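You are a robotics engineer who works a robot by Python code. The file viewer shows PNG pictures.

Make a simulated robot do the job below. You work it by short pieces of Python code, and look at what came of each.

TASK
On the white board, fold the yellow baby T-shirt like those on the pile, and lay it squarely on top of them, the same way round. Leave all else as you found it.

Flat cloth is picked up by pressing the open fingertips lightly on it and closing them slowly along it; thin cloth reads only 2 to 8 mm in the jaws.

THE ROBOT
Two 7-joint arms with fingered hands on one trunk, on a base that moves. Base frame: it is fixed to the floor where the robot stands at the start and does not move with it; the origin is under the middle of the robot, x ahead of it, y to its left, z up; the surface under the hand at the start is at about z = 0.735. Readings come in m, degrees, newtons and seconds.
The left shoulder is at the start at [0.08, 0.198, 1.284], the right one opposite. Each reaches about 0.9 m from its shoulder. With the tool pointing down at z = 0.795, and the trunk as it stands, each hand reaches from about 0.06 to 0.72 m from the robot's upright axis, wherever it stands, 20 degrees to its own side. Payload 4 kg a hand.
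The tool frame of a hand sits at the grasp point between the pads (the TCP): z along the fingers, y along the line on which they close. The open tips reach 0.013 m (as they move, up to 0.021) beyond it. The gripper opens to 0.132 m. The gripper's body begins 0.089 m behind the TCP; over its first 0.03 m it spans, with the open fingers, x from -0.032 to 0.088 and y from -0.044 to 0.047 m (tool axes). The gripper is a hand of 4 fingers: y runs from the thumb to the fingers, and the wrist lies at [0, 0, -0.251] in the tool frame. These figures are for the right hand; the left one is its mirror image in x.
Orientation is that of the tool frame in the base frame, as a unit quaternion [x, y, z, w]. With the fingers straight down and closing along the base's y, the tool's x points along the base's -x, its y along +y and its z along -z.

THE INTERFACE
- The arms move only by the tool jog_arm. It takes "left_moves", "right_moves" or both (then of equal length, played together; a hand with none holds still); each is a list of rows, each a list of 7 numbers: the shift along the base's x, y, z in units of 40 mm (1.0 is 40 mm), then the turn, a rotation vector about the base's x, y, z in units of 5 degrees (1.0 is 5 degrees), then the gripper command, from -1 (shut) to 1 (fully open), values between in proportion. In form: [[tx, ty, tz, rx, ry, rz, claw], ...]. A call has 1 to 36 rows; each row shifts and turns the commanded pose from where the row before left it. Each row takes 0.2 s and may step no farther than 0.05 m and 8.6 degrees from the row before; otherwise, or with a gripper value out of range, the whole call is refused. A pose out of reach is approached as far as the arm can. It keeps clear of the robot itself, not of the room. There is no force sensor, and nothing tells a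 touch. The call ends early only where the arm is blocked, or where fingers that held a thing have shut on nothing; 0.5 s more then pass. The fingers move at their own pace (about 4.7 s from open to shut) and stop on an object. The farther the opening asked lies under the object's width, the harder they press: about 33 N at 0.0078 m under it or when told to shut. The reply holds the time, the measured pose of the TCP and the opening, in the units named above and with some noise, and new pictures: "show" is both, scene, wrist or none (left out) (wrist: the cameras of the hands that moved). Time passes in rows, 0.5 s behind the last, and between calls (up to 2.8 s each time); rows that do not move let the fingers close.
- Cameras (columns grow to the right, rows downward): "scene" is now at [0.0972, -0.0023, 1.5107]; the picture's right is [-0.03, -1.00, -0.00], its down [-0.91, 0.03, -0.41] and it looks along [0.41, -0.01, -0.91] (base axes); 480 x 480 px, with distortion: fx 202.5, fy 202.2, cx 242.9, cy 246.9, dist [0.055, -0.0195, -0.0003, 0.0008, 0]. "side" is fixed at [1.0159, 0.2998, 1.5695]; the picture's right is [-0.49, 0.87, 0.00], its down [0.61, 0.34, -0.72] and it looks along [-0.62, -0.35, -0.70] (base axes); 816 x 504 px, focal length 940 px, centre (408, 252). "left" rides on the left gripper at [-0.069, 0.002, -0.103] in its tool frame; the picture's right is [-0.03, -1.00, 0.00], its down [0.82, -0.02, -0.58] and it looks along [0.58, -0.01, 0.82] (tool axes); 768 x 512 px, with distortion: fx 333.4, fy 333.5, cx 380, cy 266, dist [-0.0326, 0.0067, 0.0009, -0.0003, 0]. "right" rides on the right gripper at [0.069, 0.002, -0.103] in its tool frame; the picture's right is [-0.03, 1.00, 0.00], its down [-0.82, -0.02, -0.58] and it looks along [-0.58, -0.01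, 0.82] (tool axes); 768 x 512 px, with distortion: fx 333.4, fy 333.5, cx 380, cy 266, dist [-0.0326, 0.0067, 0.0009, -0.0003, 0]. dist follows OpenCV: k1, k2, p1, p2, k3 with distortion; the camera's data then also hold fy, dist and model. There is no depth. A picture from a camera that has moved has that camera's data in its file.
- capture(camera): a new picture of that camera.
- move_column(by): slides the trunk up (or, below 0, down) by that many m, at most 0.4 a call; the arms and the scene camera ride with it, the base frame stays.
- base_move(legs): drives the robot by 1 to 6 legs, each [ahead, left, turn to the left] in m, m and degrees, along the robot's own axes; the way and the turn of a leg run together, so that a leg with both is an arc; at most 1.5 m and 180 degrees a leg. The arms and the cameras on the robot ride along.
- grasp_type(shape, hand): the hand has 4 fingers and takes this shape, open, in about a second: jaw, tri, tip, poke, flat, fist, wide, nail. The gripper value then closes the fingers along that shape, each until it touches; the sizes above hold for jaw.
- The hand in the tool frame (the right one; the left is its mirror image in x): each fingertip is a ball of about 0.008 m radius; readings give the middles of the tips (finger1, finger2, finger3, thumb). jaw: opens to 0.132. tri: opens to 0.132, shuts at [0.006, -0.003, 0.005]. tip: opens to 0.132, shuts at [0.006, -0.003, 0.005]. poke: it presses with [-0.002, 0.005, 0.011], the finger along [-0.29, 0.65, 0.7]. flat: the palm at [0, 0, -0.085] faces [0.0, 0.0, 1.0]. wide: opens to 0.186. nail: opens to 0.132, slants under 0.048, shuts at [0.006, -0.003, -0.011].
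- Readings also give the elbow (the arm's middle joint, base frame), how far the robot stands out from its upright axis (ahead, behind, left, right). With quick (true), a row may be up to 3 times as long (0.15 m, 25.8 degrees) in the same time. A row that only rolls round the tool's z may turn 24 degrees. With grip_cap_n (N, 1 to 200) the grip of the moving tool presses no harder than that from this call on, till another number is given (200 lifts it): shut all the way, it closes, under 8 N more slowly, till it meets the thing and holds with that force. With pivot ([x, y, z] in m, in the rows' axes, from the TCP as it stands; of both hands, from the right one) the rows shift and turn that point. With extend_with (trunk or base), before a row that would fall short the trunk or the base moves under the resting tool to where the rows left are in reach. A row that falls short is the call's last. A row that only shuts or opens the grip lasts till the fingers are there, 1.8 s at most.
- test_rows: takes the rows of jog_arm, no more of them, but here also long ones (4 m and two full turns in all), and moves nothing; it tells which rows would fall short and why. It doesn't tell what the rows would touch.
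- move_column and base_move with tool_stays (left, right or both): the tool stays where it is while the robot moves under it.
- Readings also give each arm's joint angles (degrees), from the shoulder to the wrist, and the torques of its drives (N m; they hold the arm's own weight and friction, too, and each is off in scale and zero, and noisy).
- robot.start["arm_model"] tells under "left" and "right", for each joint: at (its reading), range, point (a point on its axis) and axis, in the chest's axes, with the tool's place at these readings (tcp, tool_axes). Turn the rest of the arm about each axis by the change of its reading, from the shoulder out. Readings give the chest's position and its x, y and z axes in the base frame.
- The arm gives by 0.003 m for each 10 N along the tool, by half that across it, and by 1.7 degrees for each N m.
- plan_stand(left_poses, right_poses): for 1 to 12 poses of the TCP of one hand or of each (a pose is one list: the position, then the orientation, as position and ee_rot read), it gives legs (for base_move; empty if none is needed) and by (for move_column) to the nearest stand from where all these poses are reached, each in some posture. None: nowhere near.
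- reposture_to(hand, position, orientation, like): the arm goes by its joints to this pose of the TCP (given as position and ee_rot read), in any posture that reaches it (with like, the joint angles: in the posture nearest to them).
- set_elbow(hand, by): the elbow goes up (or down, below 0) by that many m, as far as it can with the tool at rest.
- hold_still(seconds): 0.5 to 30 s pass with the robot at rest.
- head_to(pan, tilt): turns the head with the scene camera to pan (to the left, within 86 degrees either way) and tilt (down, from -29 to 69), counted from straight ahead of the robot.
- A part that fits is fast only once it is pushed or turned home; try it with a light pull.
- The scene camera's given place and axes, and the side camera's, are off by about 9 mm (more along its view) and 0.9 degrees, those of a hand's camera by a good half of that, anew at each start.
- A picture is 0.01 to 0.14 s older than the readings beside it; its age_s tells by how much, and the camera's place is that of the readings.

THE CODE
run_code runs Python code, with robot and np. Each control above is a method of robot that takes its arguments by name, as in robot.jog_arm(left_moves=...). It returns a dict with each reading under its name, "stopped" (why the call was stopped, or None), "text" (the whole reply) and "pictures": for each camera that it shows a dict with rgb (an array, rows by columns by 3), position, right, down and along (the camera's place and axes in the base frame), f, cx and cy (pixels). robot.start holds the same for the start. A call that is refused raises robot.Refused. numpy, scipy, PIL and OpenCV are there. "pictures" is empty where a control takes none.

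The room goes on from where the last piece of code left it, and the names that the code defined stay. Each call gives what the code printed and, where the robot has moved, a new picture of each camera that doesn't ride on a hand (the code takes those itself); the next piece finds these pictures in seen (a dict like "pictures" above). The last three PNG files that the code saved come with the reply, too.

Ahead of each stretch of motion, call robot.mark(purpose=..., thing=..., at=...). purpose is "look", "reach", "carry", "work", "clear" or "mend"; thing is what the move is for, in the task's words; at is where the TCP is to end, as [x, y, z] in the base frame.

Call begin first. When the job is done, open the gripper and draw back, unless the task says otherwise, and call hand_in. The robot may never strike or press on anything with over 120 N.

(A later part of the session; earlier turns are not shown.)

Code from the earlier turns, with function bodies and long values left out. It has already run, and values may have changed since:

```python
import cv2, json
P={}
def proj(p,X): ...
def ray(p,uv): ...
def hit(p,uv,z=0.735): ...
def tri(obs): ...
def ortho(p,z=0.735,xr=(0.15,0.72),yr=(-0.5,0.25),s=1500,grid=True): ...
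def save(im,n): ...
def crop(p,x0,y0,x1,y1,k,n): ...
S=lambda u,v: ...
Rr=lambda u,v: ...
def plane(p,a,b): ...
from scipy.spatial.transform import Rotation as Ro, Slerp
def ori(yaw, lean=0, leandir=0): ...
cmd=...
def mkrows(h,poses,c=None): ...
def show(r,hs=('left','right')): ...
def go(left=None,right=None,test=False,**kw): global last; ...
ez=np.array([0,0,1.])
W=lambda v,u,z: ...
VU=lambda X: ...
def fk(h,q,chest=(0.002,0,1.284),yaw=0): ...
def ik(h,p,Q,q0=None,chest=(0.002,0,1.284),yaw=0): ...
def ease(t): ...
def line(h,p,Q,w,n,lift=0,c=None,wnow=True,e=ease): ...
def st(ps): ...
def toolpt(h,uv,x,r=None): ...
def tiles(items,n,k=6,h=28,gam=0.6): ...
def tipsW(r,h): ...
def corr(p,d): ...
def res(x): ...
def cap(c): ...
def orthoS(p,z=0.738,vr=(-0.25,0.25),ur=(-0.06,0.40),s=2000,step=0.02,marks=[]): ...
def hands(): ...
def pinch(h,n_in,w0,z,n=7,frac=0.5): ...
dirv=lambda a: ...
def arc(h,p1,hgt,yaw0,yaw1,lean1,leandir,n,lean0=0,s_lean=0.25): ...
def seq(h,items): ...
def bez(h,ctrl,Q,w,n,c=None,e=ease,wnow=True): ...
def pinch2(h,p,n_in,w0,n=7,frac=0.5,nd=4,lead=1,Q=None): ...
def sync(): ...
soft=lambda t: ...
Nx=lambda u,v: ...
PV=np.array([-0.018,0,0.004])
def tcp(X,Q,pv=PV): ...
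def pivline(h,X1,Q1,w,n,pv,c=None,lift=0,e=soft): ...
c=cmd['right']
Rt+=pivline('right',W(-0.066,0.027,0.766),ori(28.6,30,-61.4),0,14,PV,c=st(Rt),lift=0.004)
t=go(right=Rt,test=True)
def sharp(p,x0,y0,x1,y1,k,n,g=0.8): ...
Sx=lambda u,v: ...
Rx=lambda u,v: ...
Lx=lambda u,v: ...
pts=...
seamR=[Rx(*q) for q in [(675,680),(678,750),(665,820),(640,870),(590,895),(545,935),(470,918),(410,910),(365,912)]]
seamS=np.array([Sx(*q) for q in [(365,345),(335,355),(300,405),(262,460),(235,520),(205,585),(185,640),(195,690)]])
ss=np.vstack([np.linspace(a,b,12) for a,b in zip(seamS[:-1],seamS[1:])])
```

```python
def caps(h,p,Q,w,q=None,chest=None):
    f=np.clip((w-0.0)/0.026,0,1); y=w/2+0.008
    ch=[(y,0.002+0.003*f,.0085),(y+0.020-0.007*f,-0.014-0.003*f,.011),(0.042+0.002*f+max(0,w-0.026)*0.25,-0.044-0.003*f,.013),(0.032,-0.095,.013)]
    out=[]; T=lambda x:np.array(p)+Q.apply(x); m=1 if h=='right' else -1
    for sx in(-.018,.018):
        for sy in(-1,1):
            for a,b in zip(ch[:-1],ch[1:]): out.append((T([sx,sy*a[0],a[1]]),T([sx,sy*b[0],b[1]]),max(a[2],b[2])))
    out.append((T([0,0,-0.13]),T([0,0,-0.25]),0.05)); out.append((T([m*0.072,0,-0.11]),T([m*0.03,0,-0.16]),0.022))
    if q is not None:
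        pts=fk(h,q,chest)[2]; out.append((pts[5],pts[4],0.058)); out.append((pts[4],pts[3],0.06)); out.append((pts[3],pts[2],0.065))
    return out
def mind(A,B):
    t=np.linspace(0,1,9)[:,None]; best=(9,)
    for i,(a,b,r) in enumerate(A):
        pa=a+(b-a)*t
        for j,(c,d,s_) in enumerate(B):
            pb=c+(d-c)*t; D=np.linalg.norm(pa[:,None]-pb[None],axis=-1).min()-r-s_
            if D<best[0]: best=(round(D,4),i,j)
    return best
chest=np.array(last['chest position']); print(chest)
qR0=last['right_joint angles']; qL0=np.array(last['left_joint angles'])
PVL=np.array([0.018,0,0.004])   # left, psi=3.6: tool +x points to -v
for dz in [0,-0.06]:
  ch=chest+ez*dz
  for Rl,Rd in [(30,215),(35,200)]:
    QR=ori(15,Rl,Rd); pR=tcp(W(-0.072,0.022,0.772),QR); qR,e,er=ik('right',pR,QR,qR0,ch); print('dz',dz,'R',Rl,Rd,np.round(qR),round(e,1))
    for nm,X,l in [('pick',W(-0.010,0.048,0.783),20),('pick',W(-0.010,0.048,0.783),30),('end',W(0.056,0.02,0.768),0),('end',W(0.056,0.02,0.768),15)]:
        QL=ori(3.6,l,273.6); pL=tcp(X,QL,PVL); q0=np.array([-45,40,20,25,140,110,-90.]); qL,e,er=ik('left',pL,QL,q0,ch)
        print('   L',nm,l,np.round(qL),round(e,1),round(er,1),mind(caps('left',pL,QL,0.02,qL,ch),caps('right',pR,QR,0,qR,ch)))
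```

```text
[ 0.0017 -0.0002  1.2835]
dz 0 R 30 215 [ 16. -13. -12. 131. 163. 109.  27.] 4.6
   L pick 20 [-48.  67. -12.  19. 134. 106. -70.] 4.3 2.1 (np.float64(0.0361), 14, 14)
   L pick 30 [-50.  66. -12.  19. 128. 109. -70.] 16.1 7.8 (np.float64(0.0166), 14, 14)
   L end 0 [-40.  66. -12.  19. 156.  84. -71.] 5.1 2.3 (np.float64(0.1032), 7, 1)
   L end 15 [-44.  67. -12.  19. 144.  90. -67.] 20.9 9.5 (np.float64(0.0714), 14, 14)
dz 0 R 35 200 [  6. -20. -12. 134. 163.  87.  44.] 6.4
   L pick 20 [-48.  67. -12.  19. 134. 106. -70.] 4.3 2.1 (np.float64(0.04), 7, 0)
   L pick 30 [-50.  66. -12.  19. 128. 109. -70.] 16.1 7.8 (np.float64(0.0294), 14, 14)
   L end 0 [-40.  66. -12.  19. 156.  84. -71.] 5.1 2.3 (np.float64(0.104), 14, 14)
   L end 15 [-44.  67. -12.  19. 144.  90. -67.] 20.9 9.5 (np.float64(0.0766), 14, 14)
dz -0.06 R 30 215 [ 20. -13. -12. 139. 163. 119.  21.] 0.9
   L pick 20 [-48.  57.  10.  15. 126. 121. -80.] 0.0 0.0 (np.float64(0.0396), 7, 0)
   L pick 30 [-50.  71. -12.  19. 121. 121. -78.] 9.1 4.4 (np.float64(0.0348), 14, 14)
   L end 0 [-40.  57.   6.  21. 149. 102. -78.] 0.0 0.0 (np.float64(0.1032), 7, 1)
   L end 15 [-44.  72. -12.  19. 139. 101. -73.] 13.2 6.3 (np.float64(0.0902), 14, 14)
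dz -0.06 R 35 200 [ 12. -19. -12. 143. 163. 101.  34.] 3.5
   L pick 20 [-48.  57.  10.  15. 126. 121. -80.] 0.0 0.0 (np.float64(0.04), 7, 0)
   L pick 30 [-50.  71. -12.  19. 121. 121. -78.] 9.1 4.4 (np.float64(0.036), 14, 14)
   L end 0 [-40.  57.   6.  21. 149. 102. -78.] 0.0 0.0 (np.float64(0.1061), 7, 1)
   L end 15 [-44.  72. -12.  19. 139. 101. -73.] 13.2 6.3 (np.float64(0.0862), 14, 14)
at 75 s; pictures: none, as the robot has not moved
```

```python
PVn=np.array([0.018,0,0.004])  # right hand, pair on the near (-v) side at psi=3.6
QR=ori(3.6,35,273.6)
RS=[]
for X,w in [(W(-0.010,0.046,0.783),0.024),(W(-0.010,0.02,0.80),0.024)]:
    pR=tcp(X,QR,PVn); qR,e,er=ik('right',pR,QR,qR0,chest); print(np.round(qR),e); RS.append(caps('right',pR,QR,w,qR,chest))
def lowtip(Q,w=0.0):
    T=np.array([[sx,sy*(w/2+0.008),0.003] for sx in(-.018,.018) for sy in(-1,1)]); return T[np.argmin(Q.apply(T)[:,2])]
for yaw,l,ld in [(183.6,25,93.6),(170,25,110),(140,30,140),(138,25,138),(120,30,120),(93.6,35,110),(160,30,130),(200,25,80)]:
    QL=ori(yaw,l,ld); pv=lowtip(QL); 
    if yaw in(183.6,): pv=np.array([0.018,-0.008,0.003])
    pL=W(-0.068,0.036,0.752)-QL.apply(pv); qL,e,er=ik('left',pL,QL,np.array([-48,20,30,50,130,110,yaw-100]),chest)
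    C=caps('left',pL,QL,0,qL,chest); print(yaw,l,ld,pv,np.round(qL),round(e,1),[mind(C,B) for B in RS], [ (np.round(VU(pL+QL.apply([sx,sy*.008,.003]))*1000),round((pL+QL.apply([sx,sy*.008,.003]))[2],3)) for sx in(-.018,.018) for sy in(-1,1)])
```

```text
[ 16.   1.  30.  67. 163. 137.  27.] 0.0006289334010775936
[ 19.   2.  31.  66. 158. 143.  20.] 0.0005562660857718598
183.6 25 93.6 [ 0.018 -0.008  0.003] [-44.  19. -12.  96. 163. 102. 107.] 1.8 [(np.float64(0.0236), 12, 11), (np.float64(0.032), 11, 10)] [(array([-104.,   36.]), np.float64(0.752)), (array([-104.,   21.]), np.float64(0.759)), (array([-68.,  36.]), np.float64(0.752)), (array([-68.,  21.]), np.float64(0.759))]
170 25 110 [-0.018 -0.008  0.003] [-44.  11.   4.  85. 163.  94.  95.] 0.0 [(np.float64(0.0004), 7, 9), (np.float64(0.0108), 10, 6)] [(array([-68.,  36.]), np.float64(0.752)), (array([-72.,  22.]), np.float64(0.758)), (array([-33.,  29.]), np.float64(0.76)), (array([-38.,  15.]), np.float64(0.765))]
140 30 140 [-0.018 -0.008  0.003] [-53.  -4.  26.  76. 150.  82.  81.] 0.0 [(np.float64(0.0049), 8, 10), (np.float64(0.0081), 7, 9)] [(array([-68.,  36.]), np.float64(0.752)), (array([-79.,  24.]), np.float64(0.752)), (array([-45.,  14.]), np.float64(0.77)), (array([-56.,   3.]), np.float64(0.77))]
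138 25 138 [-0.018 -0.008  0.003] [-52.  -0.  26.  73. 150.  88.  75.] 0.0 [(np.float64(0.0027), 8, 10), (np.float64(0.0038), 7, 9)] [(array([-68.,  36.]), np.float64(0.752)), (array([-79.,  25.]), np.float64(0.752)), (array([-45.,  13.]), np.float64(0.767)), (array([-57.,   1.]), np.float64(0.767))]
120 30 120 [-0.018 -0.008  0.003] [-48.  -3.  23.  79. 163.  82.  53.] 0.0 [(np.float64(0.0048), 8, 10), (np.float64(0.0012), 7, 9)] [(array([-68.,  36.]), np.float64(0.752)), (array([-82.,  29.]), np.float64(0.752)), (array([-54.,   8.]), np.float64(0.77)), (array([-68.,   1.]), np.float64(0.77))]
93.6 35 110 [-0.018  0.008  0.003] [-46.  14. -12. 100. 163.  86.  26.] 4.4 [(np.float64(-0.0075), 2, 9), (np.float64(-0.0057), 8, 9)] [(array([-52.,  37.]), np.float64(0.755)), (array([-68.,  36.]), np.float64(0.752)), (array([-54.,   7.]), np.float64(0.774)), (array([-70.,   6.]), np.float64(0.772))]
160 30 130 [-0.018 -0.008  0.003] [-49.  -4.  26.  77. 157.  81.  96.] 0.0 [(np.float64(0.0016), 7, 9), (np.float64(0.0168), 9, 6)] [(array([-68.,  36.]), np.float64(0.752)), (array([-75.,  22.]), np.float64(0.756)), (array([-37.,  25.]), np.float64(0.768)), (array([-45.,  11.]), np.float64(0.772))]
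200 25 80 [ 0.018 -0.008  0.003] [-43.  23. -12.  90. 163. 108. 120.] 3.2 [(np.float64(0.0085), 12, 11), (np.float64(0.0107), 11, 10)] [(array([-102.,   27.]), np.float64(0.76)), (array([-97.,  13.]), np.float64(0.765)), (array([-68.,  36.]), np.float64(0.752)), (array([-63.,  22.]), np.float64(0.758))]
at 75 s; pictures: none, as the robot has not moved
```

```python
def check(L,Rt):
    qL=np.array(last['left_joint angles']);qR=np.array(last['right_joint angles']); out=[]
    for (pL,QL,wL),(pR,QR,wR) in list(zip(L,Rt))[::2]+[(L[-1],Rt[-1])]:
        qL=ik('left',pL,QL,qL,chest)[0]; qR=ik('right',pR,QR,qR,chest)[0]
        out.append(float(mind(caps('left',pL,QL,wL,qL,chest),caps('right',pR,QR,wR,qR,chest))[0]))
    print('clearance',out); return min(out)
def hold(h,n,c=None):
    c=c or cmd[h]; return [(c['p'],c['R'],c['w'])]*n
Q=cmd['right']['R']
Rt=pivline('right',W(-0.068,0.024,0.764),Q,0,2,PV)
Rt+=pivline('right',W(-0.068,0.024,0.766),Q,0.012,3,PV,c=st(Rt))
Rt+=pivline('right',W(-0.060,0.000,0.768),ori(22,25,-68),0.012,5,PV,c=st(Rt))
QR=ori(3.6,35,273.6)
Rt+=bez('right',[Rt[-1][0]+ez*0.03,tcp(W(-0.03,0.0,0.81),QR,PVn),tcp(W(-0.010,0.016,0.80),QR,PVn)],QR,0.024,10,c=st(Rt))
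Rt+=hold('right',6,st(Rt))
QL=ori(183.6,20,93.6); PVp=np.array([0.018,-0.008,0.003])
L=bez('left',[np.array([0.39,0.10,0.87]),tcp(W(-0.07,0.12,0.85),QL,PVp),tcp(W(-0.072,0.05,0.805),QL,PVp)],QL,0.004,26)
t=go(left=L,right=Rt,test=True); m=check(L,Rt)
if 'every row' in t['text'] and m>0.008:
    robot.mark(purpose='mend',thing='yellow baby T-shirt: hold the near shoulder, take the far one',at=list(map(float,Rt[-1][0])))
    r=go(left=L,right=Rt); hands(); cap('side'); crop(P['side'],200,250,420,440,5,'b.png')
```

```text
every row is in reach
left fingertips at the last pose, as now bent (base frame): [[0.366, -0.199, 0.814], [0.402, -0.197, 0.814], [0.4, -0.158, 0.799], [0.364, -0.16, 0.799]]
right fingertips at the last pose, as now bent (base frame): [[0.464, -0.193, 0.801], [0.5, -0.191, 0.805], [0.5, -0.203, 0.796], [0.463, -0.2, 0.798]]
clearance [0.2504, 0.2523, 0.2557, 0.2589, 0.2603, 0.2138, 0.1571, 0.1062, 0.066, 0.0481, 0.0396, 0.0371, 0.0363, 0.0361]
t 80.9 stopped None
left [ 0.3824 -0.1771  0.8109] err mm [-0.2 -0.4  0.3] rot [-0.1 -0.1 -0.4] w 0.0048
  tips [[-0.0182, 0.0104, 0.0054], [0.018, 0.0088, 0.0051], [0.0186, -0.0091, 0.0056], [-0.0179, -0.0098, 0.0051]] z [0.8094 0.8092 0.8026 0.8027]
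  q [-44.3, 0.2, 28.0, 80.4, 155.5, 114.3, 102.2] tau [-0.28, 7.78, 9.89, 5.64, 0.29, -0.01, 0.03]
right [ 0.4824 -0.2003  0.8031] err mm [ 0.1  0.  -0.2] rot [-0.2  0.3 -0.1] w 0.0231
  tips [[0.0183, 0.0203, 0.005], [-0.0183, 0.0207, 0.0041], [-0.0179, -0.0203, 0.0048], [0.0187, -0.0202, 0.0068]] z [0.8107 0.8114 0.7875 0.7861]
  q [19.4, 3.9, 27.2, 69.4, 155.7, 146.0, 18.4] tau [-1.12, 11.92, 12.64, 7.25, 0.31, 0.88, 0.14]
at 81 s; pictures: scene, side, h.png, b.png
```

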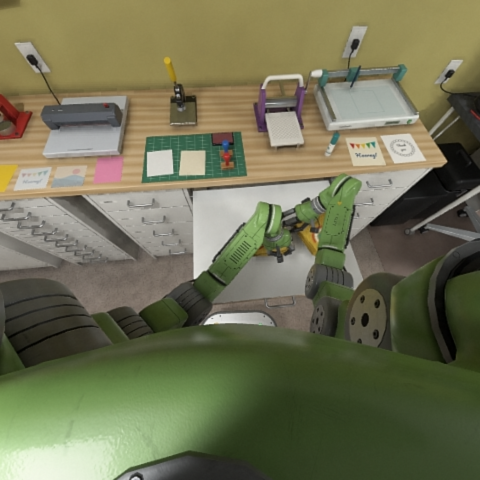

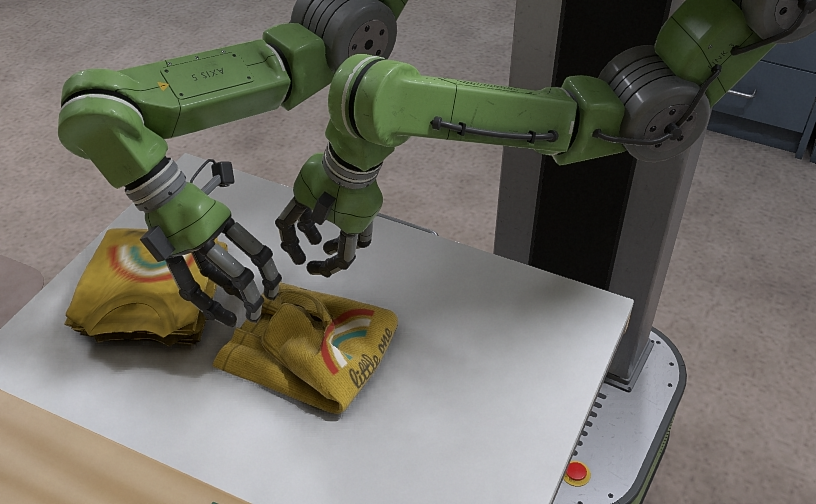

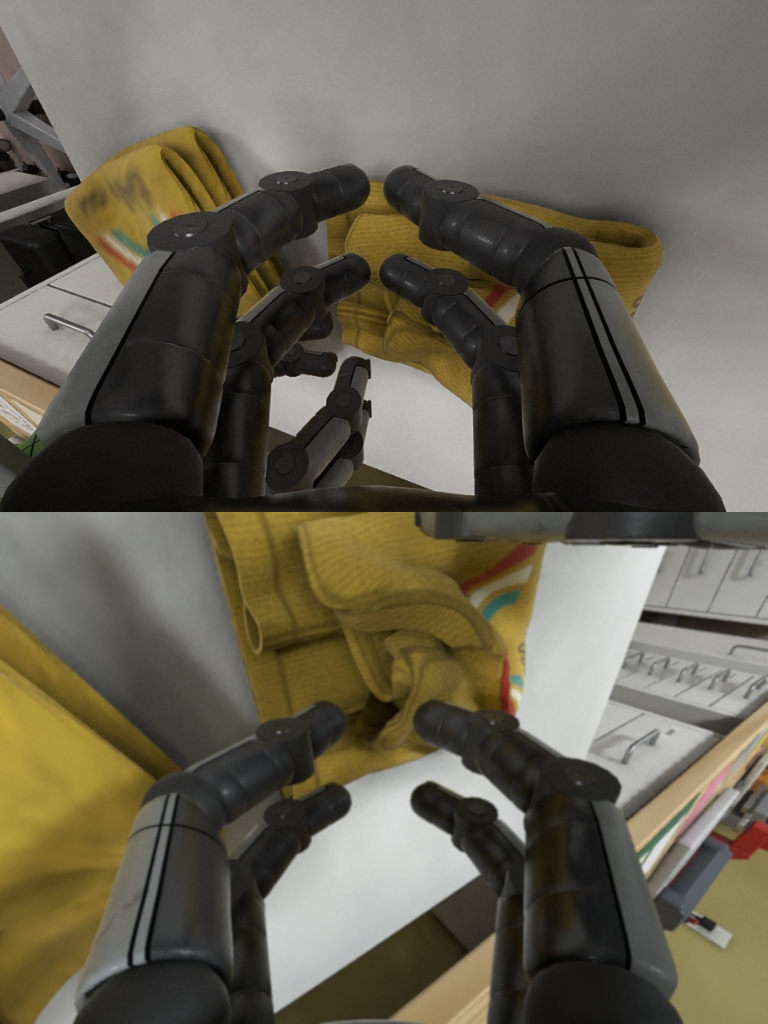

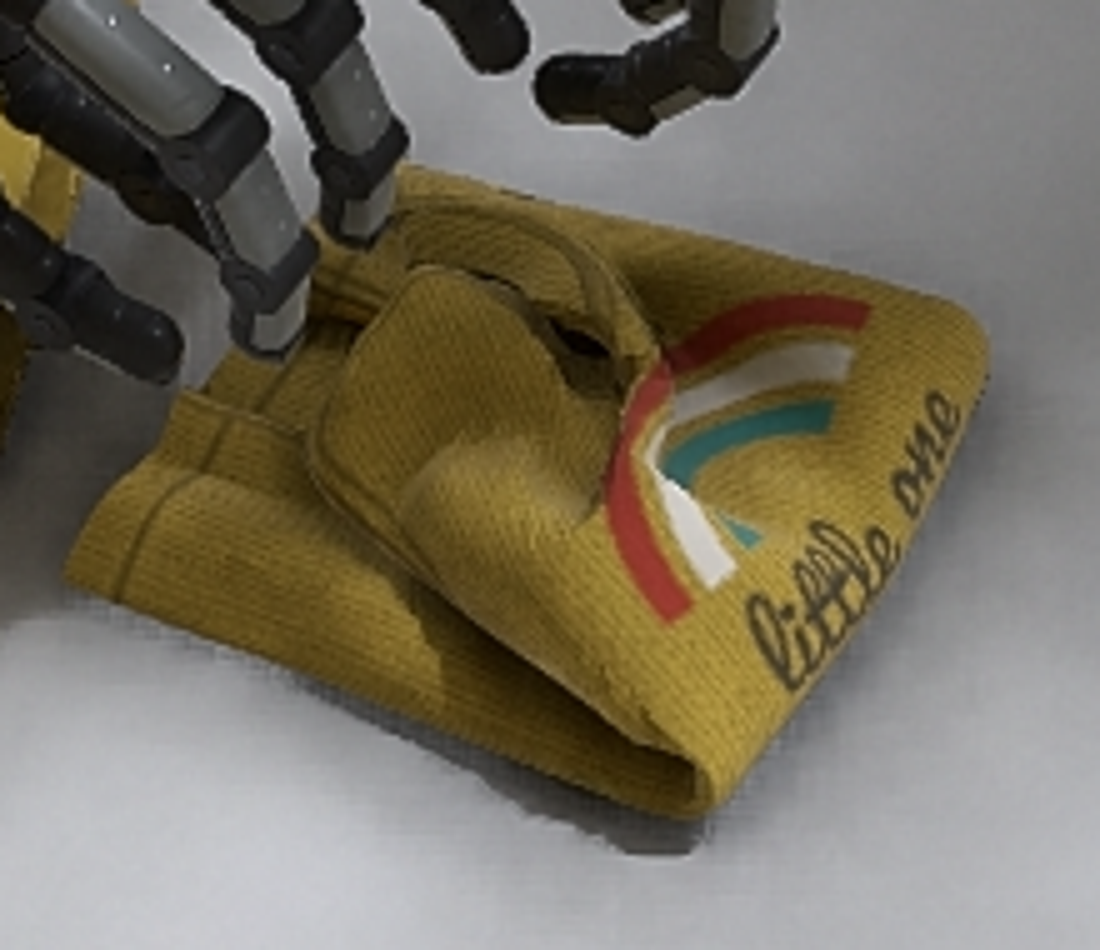

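```python
P5=dict(P)
sharp(P['right'],270,0,530,250,4,'a.png'); sharp(P['side'],240,260,370,390,8,'c.png')
kw=dict(z=0.757,vr=(-0.12,0.08),ur=(-0.04,0.18),s=3000,step=0.01)
save(np.hstack([orthoS(P['right'],**kw),orthoS(P['left'],**kw)]),'b.png')
```

```text
at 81 s; pictures: a.png, c.png, b.png
```

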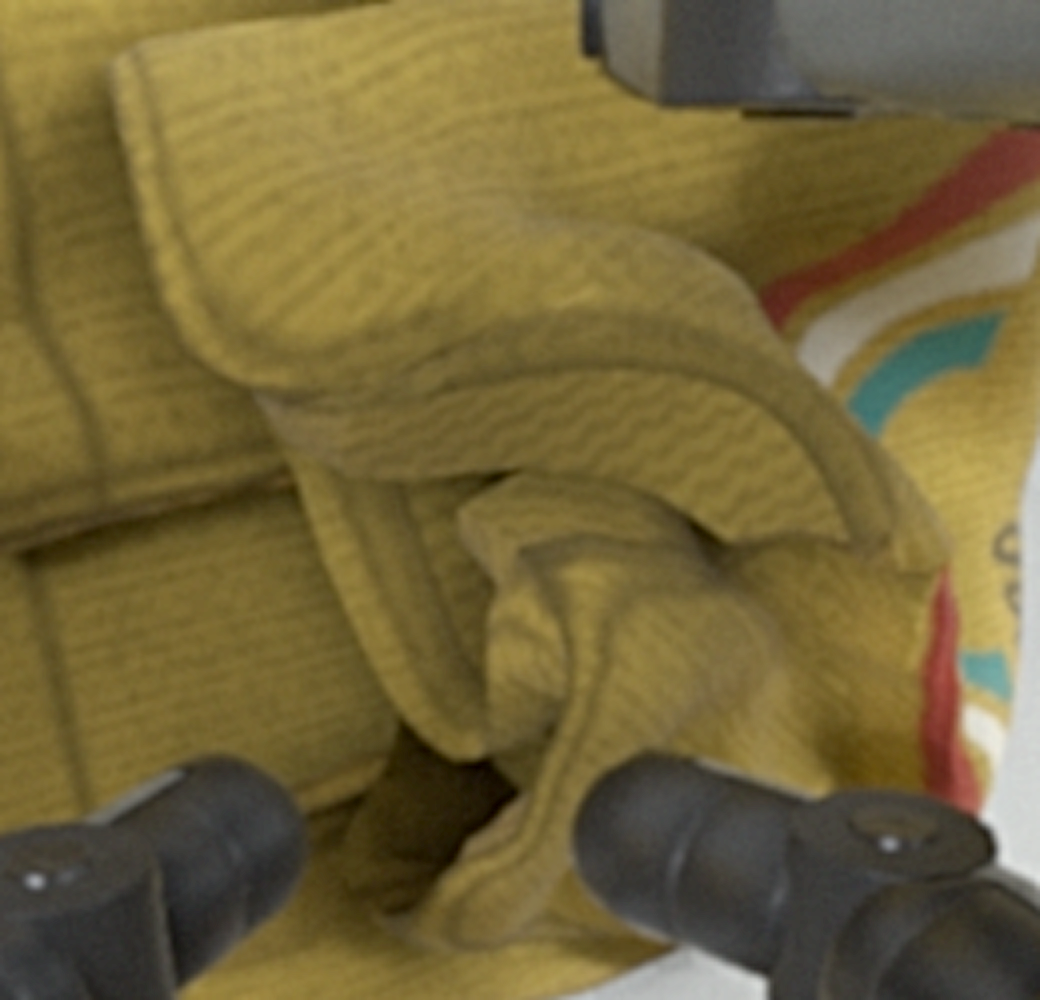

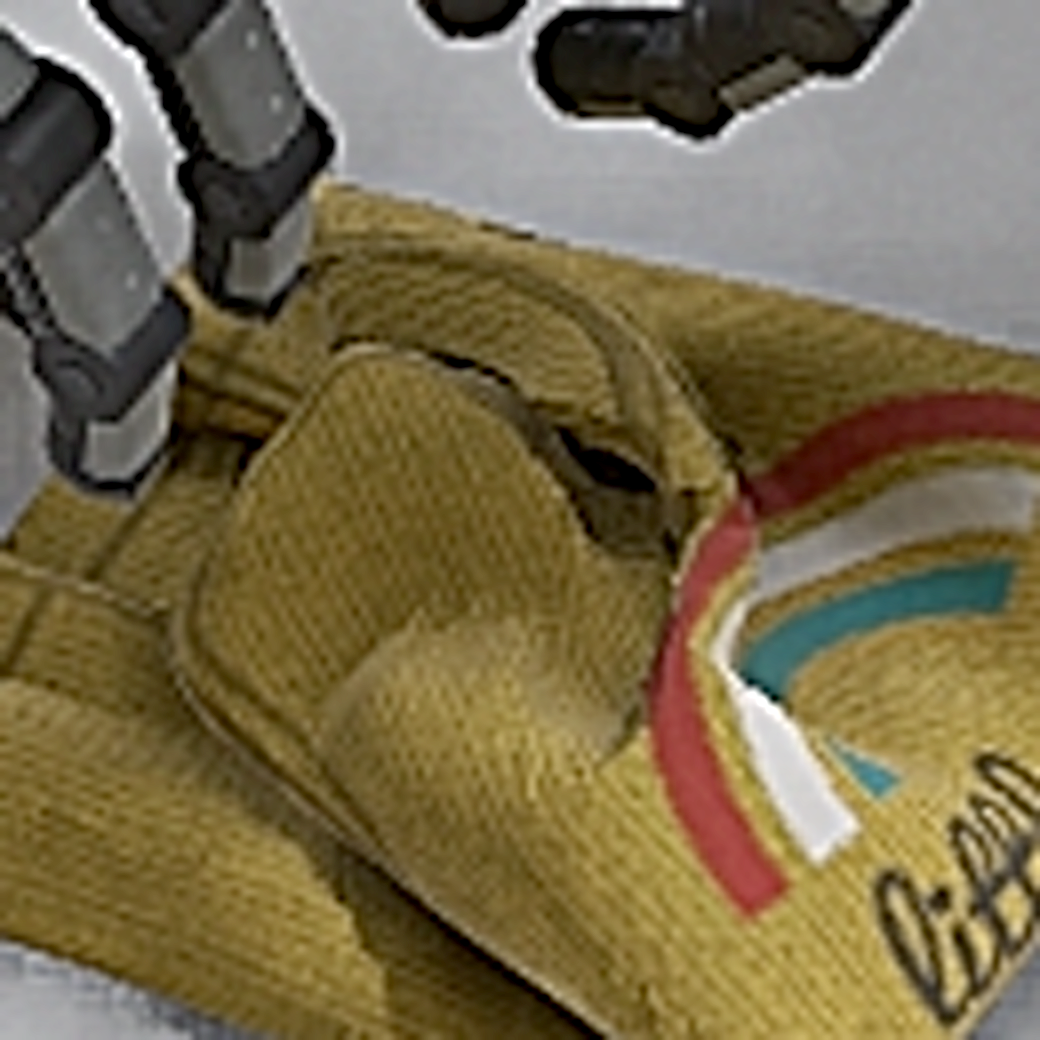

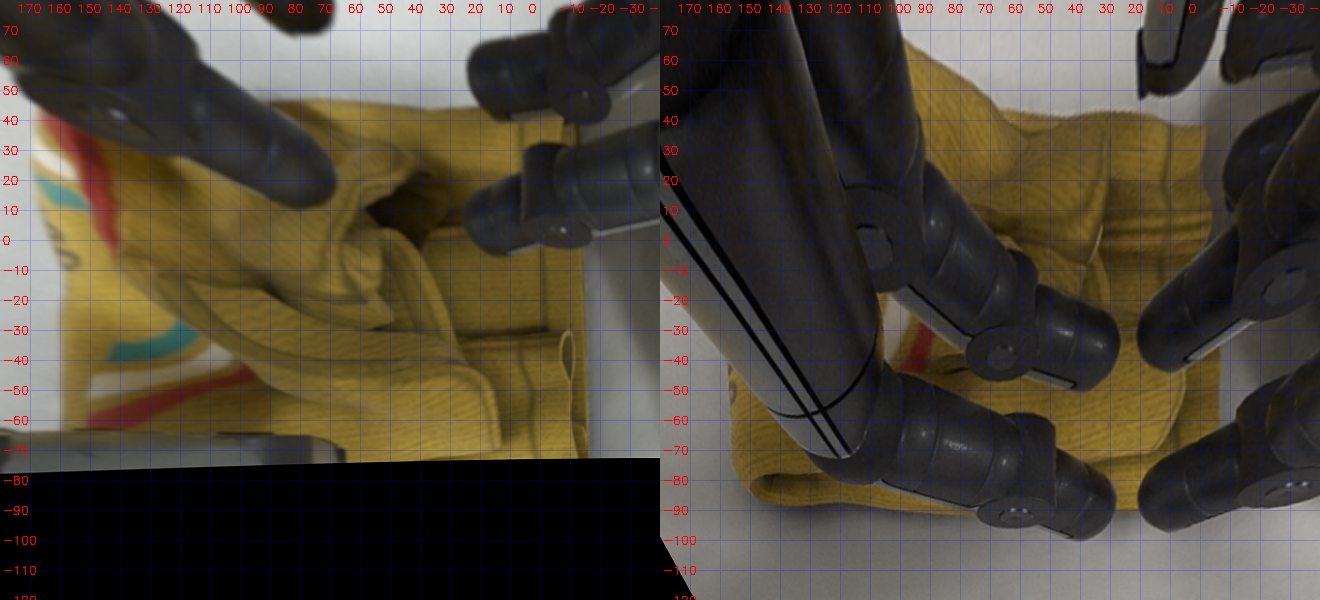

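```python
L=pivline('left',W(-0.063,0.029,0.7505),QL,0.004,9,np.array([0.018,-0.009,0.005]),e=ease)
Rt=bez('right',[tcp(W(-0.007,0.028,0.783),QR,PVn),tcp(W(-0.006,0.04,0.784),QR,PVn),tcp(W(-0.006,0.055,0.7845),QR,PVn)],QR,0.024,9)
t=go(left=L,right=Rt,test=True); m=check(L,Rt)
if 'every row' in t['text'] and m>0.008:
    robot.mark(purpose='mend',thing='yellow baby T-shirt: hold the near shoulder, take the far one',at=list(map(float,Rt[-1][0])))
    r=go(left=L,right=Rt); hands(); cap('side'); crop(P['side'],200,250,420,440,5,'b.png'); sharp(P['right'],270,60,530,310,4,'a.png')
```

```text
every row is in reach
left fingertips at the last pose, as now bent (base frame): [[0.376, -0.209, 0.757], [0.412, -0.206, 0.757], [0.411, -0.189, 0.75], [0.375, -0.191, 0.751]]
right fingertips at the last pose, as now bent (base frame): [[0.465, -0.142, 0.795], [0.501, -0.14, 0.795], [0.502, -0.173, 0.772], [0.466, -0.174, 0.771]]
clearance [0.0361, 0.0272, 0.0165, 0.0085, 0.0052, 0.0052]
at 81 s; pictures: scene, side
```

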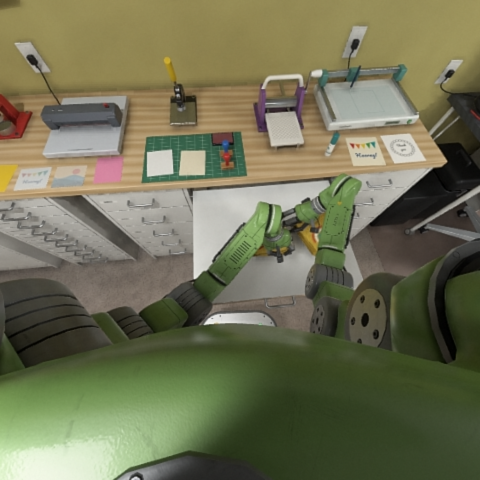

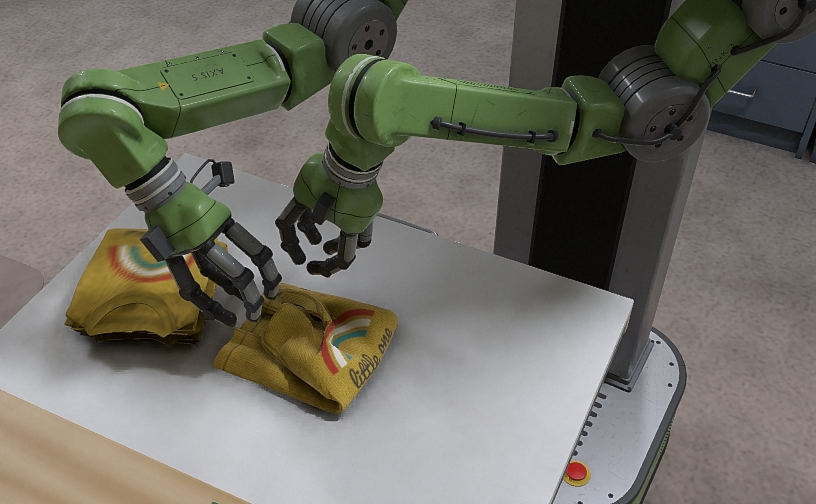

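```python
pR=Rt[-1][0]; qR=ik('right',pR,QR,last['right_joint angles'],chest)[0]; CR=caps('right',pR,QR,0.024,qR,chest)
pvp=np.array([0.018,-0.009,0.005])
for yaw,l,ld in [(183.6,20,93.6),(183.6,24,93.6),(183.6,24,108),(178,25,105),(172,27,102),(165,28,98),(183.6,27,110)]:
    Q=ori(yaw,l,ld); pL=tcp(W(-0.064,0.029,0.7505),Q,pvp); qL,e,er=ik('left',pL,Q,last['left_joint angles'],chest)
    print(yaw,l,ld,np.round(qL),round(e,1),mind(caps('left',pL,Q,0.004,qL,chest),CR),round((pL+Q.apply([-0.018,-0.009,0.005]))[2],4),round((pL+Q.apply([0.018,-0.029,-0.014]))[2],4))
```

```text
183.6 20 93.6 [-45.   7.  20.  71. 162. 101. 108.] 0.0 (np.float64(0.0053), 11, 13) 0.7505 0.7615
183.6 24 93.6 [-45.  20. -12.  93. 163. 102. 108.] 1.3 (np.float64(0.0112), 11, 13) 0.7505 0.7597
183.6 24 108 [-47.   2.  20.  77. 163.  92. 113.] 0.0 (np.float64(0.0123), 11, 13) 0.7469 0.76
178 25 105 [-46.  17. -12.  96. 163.  96. 105.] 0.2 (np.float64(0.015), 11, 13) 0.7461 0.7596
172 27 102 [-46.  17. -12.  97. 163.  96.  99.] 1.9 (np.float64(0.0194), 11, 13) 0.7449 0.7589
165 28 98 [-45.  17. -12.  97. 163.  98.  91.] 3.2 (np.float64(0.0229), 11, 13) 0.7439 0.7586
183.6 27 110 [-47.  15. -12.  98. 163.  92. 113.] 0.3 (np.float64(0.0166), 11, 13) 0.7459 0.7587
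at 81 s; pictures: none, as the robot has not moved
```

```python
QL=ori(181,24,108)
L=pivline('left',W(-0.064,0.029,0.7505),QL,0.004,9,pvp,e=ease)
t=go(left=L,right=Rt,test=True); m=check(L,Rt)
if 'every row' in t['text'] and m>0.008:
    robot.mark(purpose='mend',thing='yellow baby T-shirt: hold the near shoulder, take the far one',at=list(map(float,Rt[-1][0])))
    r=go(left=L,right=Rt); hands(); cap('side'); crop(P['side'],200,250,420,440,5,'b.png'); sharp(P['right'],270,60,530,310,4,'a.png')
```

```text
every row is in reach
left fingertips at the last pose, as now bent (base frame): [[0.374, -0.208, 0.754], [0.409, -0.206, 0.758], [0.41, -0.189, 0.75], [0.374, -0.19, 0.746]]
right fingertips at the last pose, as now bent (base frame): [[0.465, -0.142, 0.795], [0.501, -0.14, 0.795], [0.502, -0.173, 0.772], [0.466, -0.174, 0.771]]
clearance [0.0364, 0.0281, 0.0195, 0.0147, 0.013, 0.013]
t 83.2 stopped None
left [ 0.3905 -0.1964  0.7581] err mm [-0.4  0.3  1.7] rot [-0.1 -0.1 -0.1] w 0.0051
  tips [[-0.0182, 0.0104, 0.0054], [0.018, 0.0088, 0.0051], [0.0183, -0.0087, 0.0043], [-0.0179, -0.0098, 0.0051]] z [0.755  0.759  0.753  0.7475]
  q [-46.9, 1.2, 20.4, 78.1, 162.4, 92.9, 109.8] tau [-0.53, 6.77, 8.94, 5.3, 0.28, -0.16, 0.15]
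right [ 0.4834 -0.16    0.7882] err mm [-0.5  1.1  0.4] rot [-0.2  0.4  0. ] w 0.0231
  tips [[0.0183, 0.0203, 0.005], [-0.0183, 0.0207, 0.0041], [-0.0179, -0.0203, 0.0048], [0.0187, -0.0202, 0.0068]] z [0.7958 0.7965 0.7725 0.7712]
  q [14.3, 3.3, 23.8, 72.1, 162.2, 137.9, 28.1] tau [-0.46, 12.35, 11.89, 6.69, 0.41, 0.73, 0.04]
at 83 s; pictures: scene, side, h.png, b.png, a.png
```

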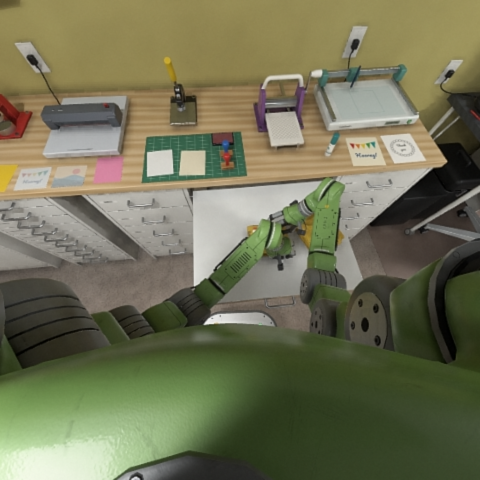

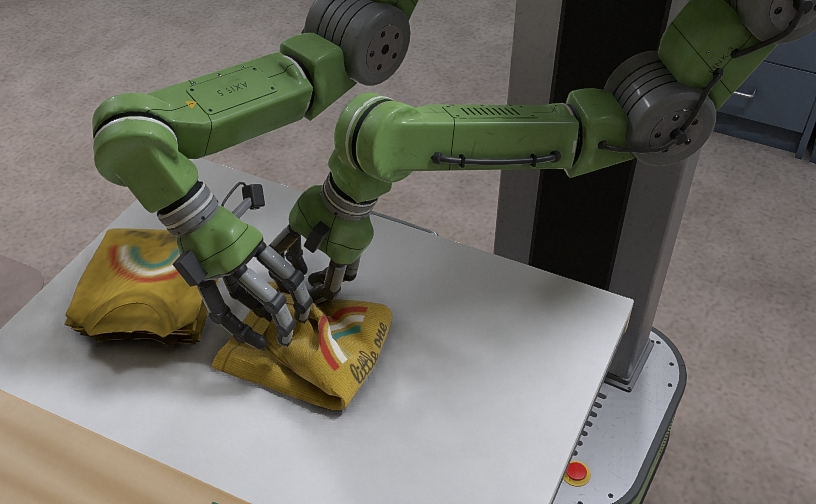

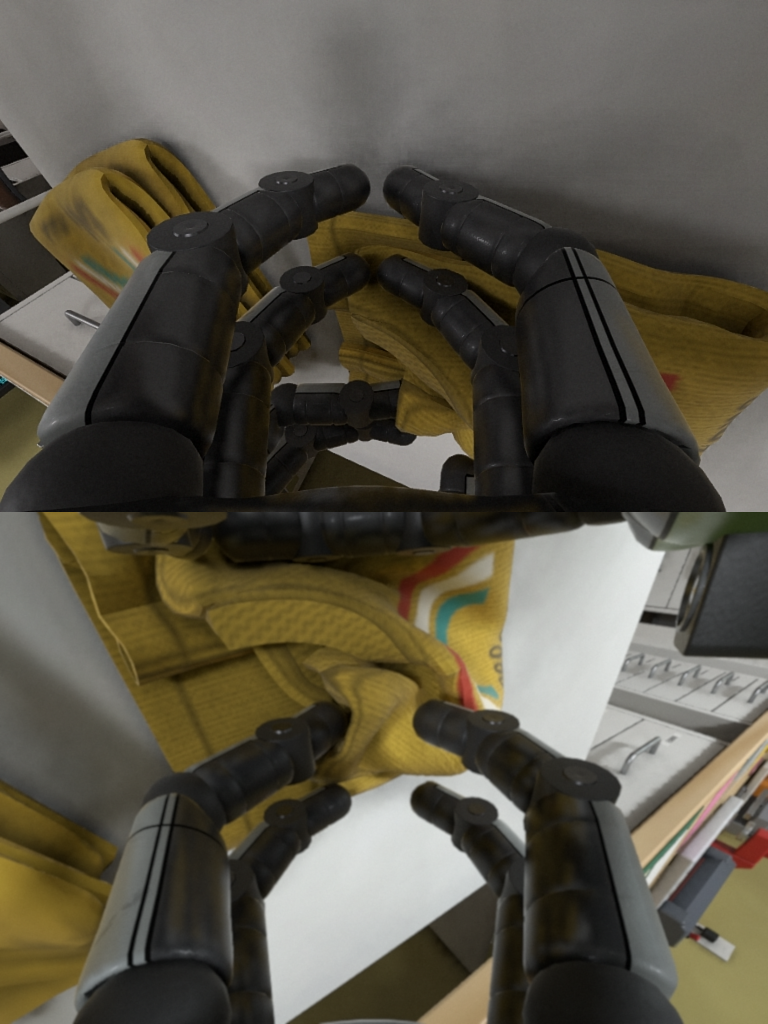

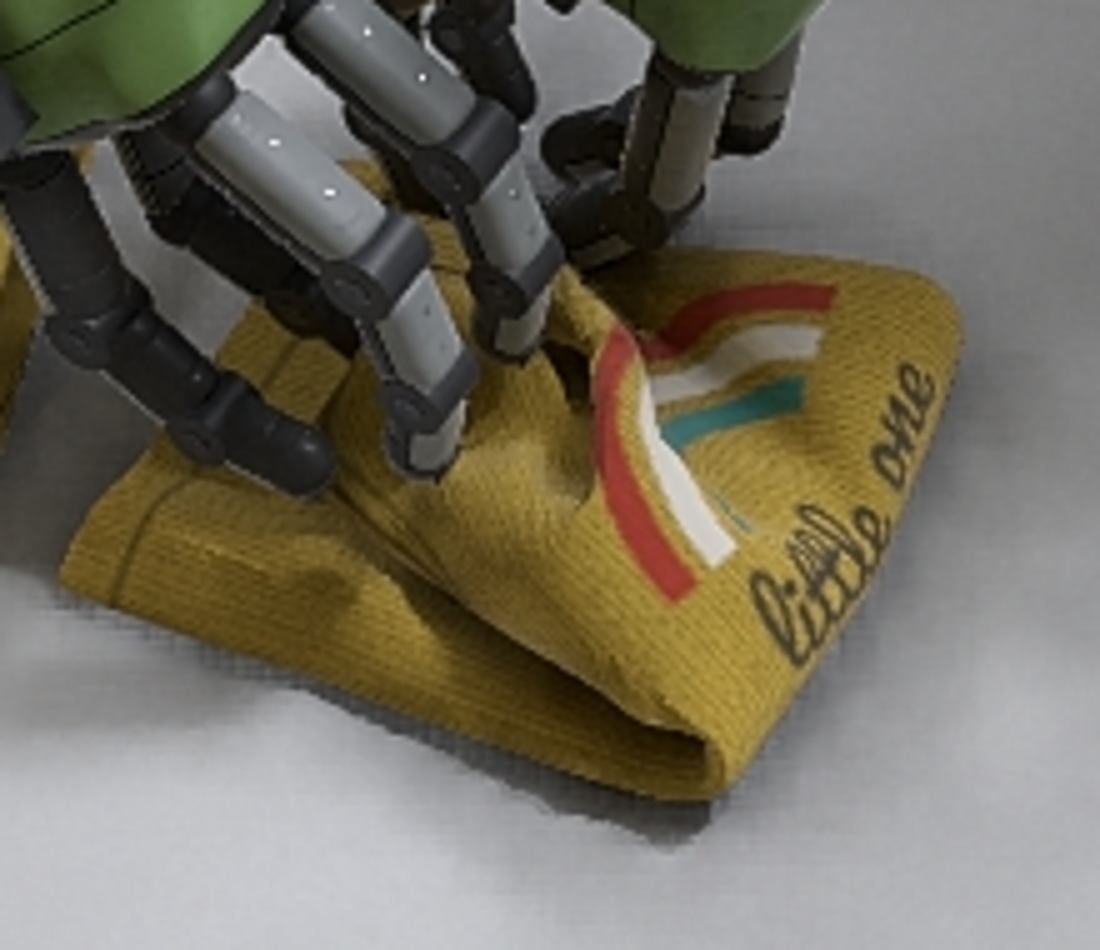

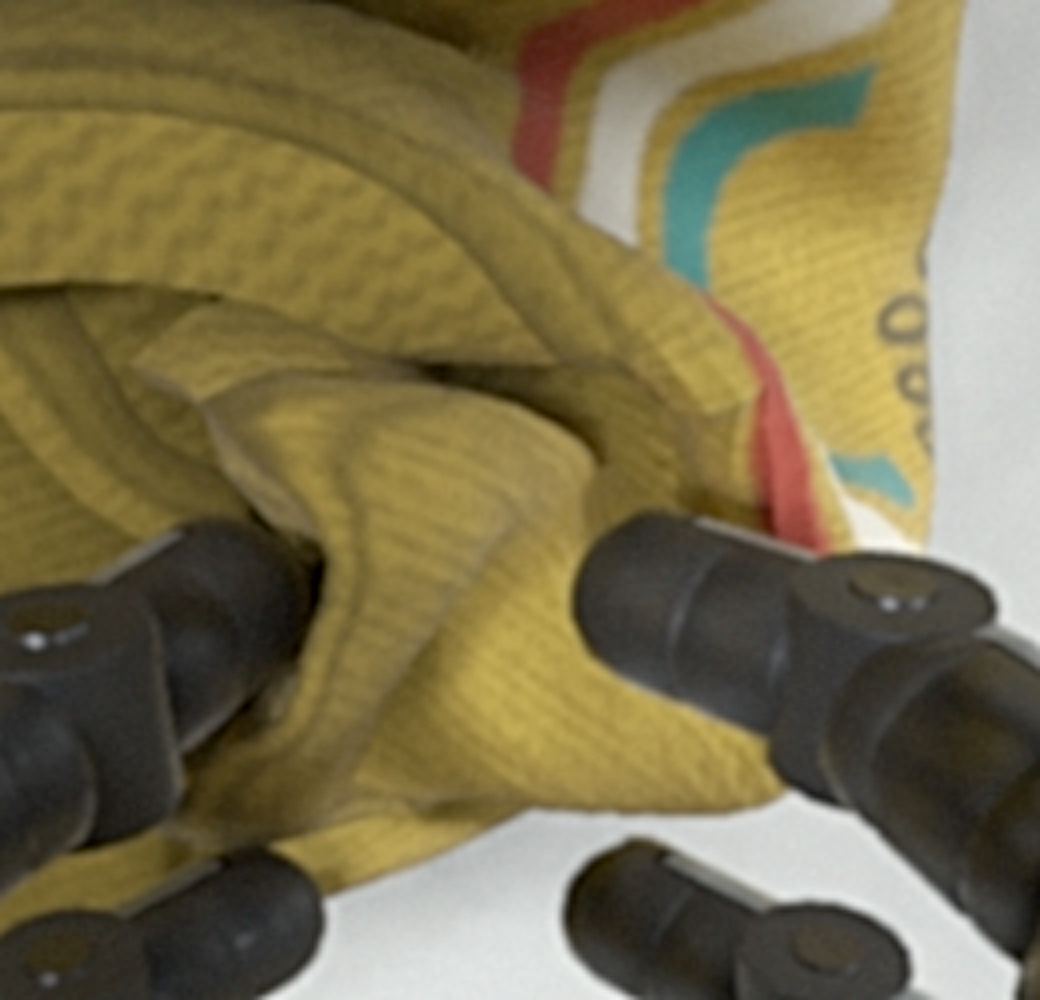

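```python
c=cmd['right']; Rt=[(c['p']-ez*0.0008*i,c['R'],w) for i,w in enumerate((0.016,0.008,0,0,0))]
QR2=ori(12,35,282)
Rt+=pivline('right',W(0.068,0.021,0.769),QR2,0,14,PVn,c=st(Rt),lift=0.004,e=ease)
t=go(right=Rt,test=True)
if 'every row' in t['text']:
    robot.mark(purpose='mend',thing='yellow baby T-shirt: draw the far shoulder out',at=list(map(float,Rt[-1][0])))
    r=go(right=Rt); hands(); cap('side'); crop(P['side'],180,250,420,440,4,'b.png')
```

```text
every row is in reach
right fingertips at the last pose, as now bent (base frame): [[0.538, -0.172, 0.78], [0.573, -0.164, 0.78], [0.58, -0.196, 0.757], [0.545, -0.203, 0.756]]
t 88.3 stopped None
right [ 0.5575 -0.1864  0.7743] err mm [-2.3  1.4  2. ] rot [ 0.1  0.2 -0.3] w 0.0075
  tips [[0.0182, 0.0071, 0.0025], [-0.0186, 0.0042, 0.0024], [-0.0188, -0.0052, 0.0024], [0.0176, -0.0078, 0.0029]] z [0.7764 0.7747 0.7693 0.7675]
  q [14.3, 30.6, 7.2, 51.6, 164.2, 131.3, 20.1] tau [-0.94, 17.64, 13.05, 7.02, 0.29, 0.78, 0.09]
at 89 s; pictures: scene, side, h.png, b.png
```

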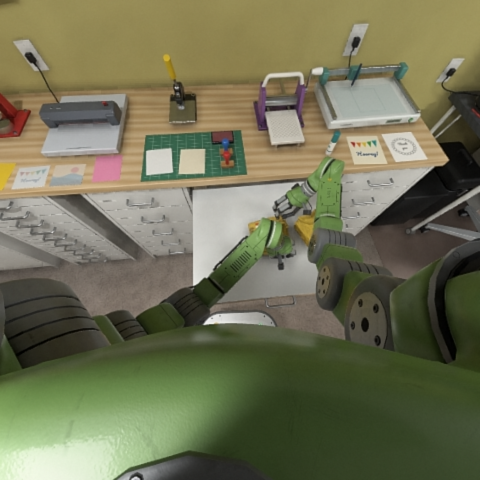

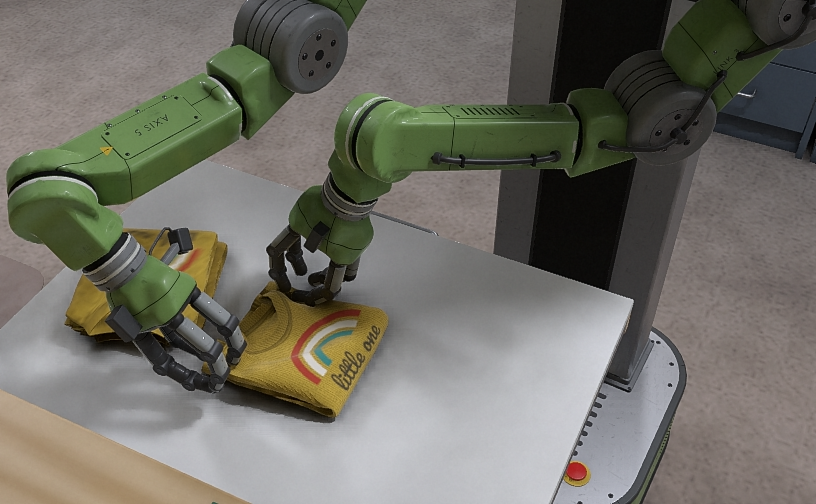

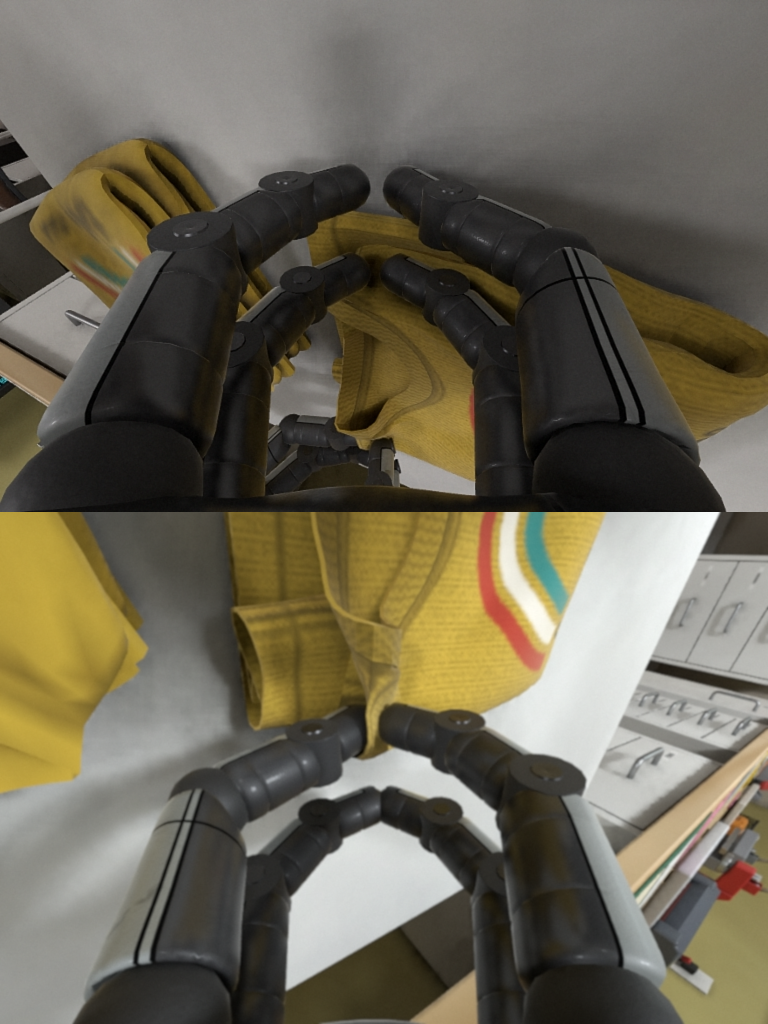

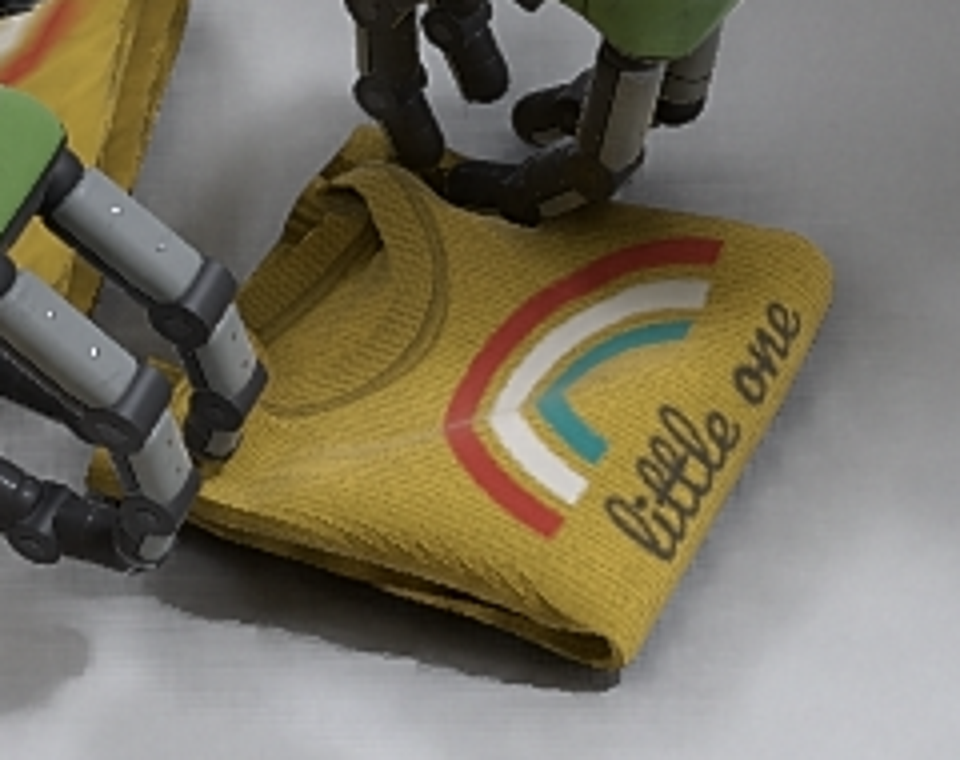

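```python
kw=dict(vr=(-0.12,0.10),ur=(-0.04,0.18),s=2600,step=0.01)
save(np.vstack([np.hstack([orthoS(P[c],z=z,**kw) for c in ['side','right']]) for z in (0.74,0.762)]),'a.png')
save(np.hstack([orthoS(P['left'],z=z,**kw) for z in (0.74,0.755)]),'b.png')
```

```text
at 89 s; pictures: a.png, b.png
```

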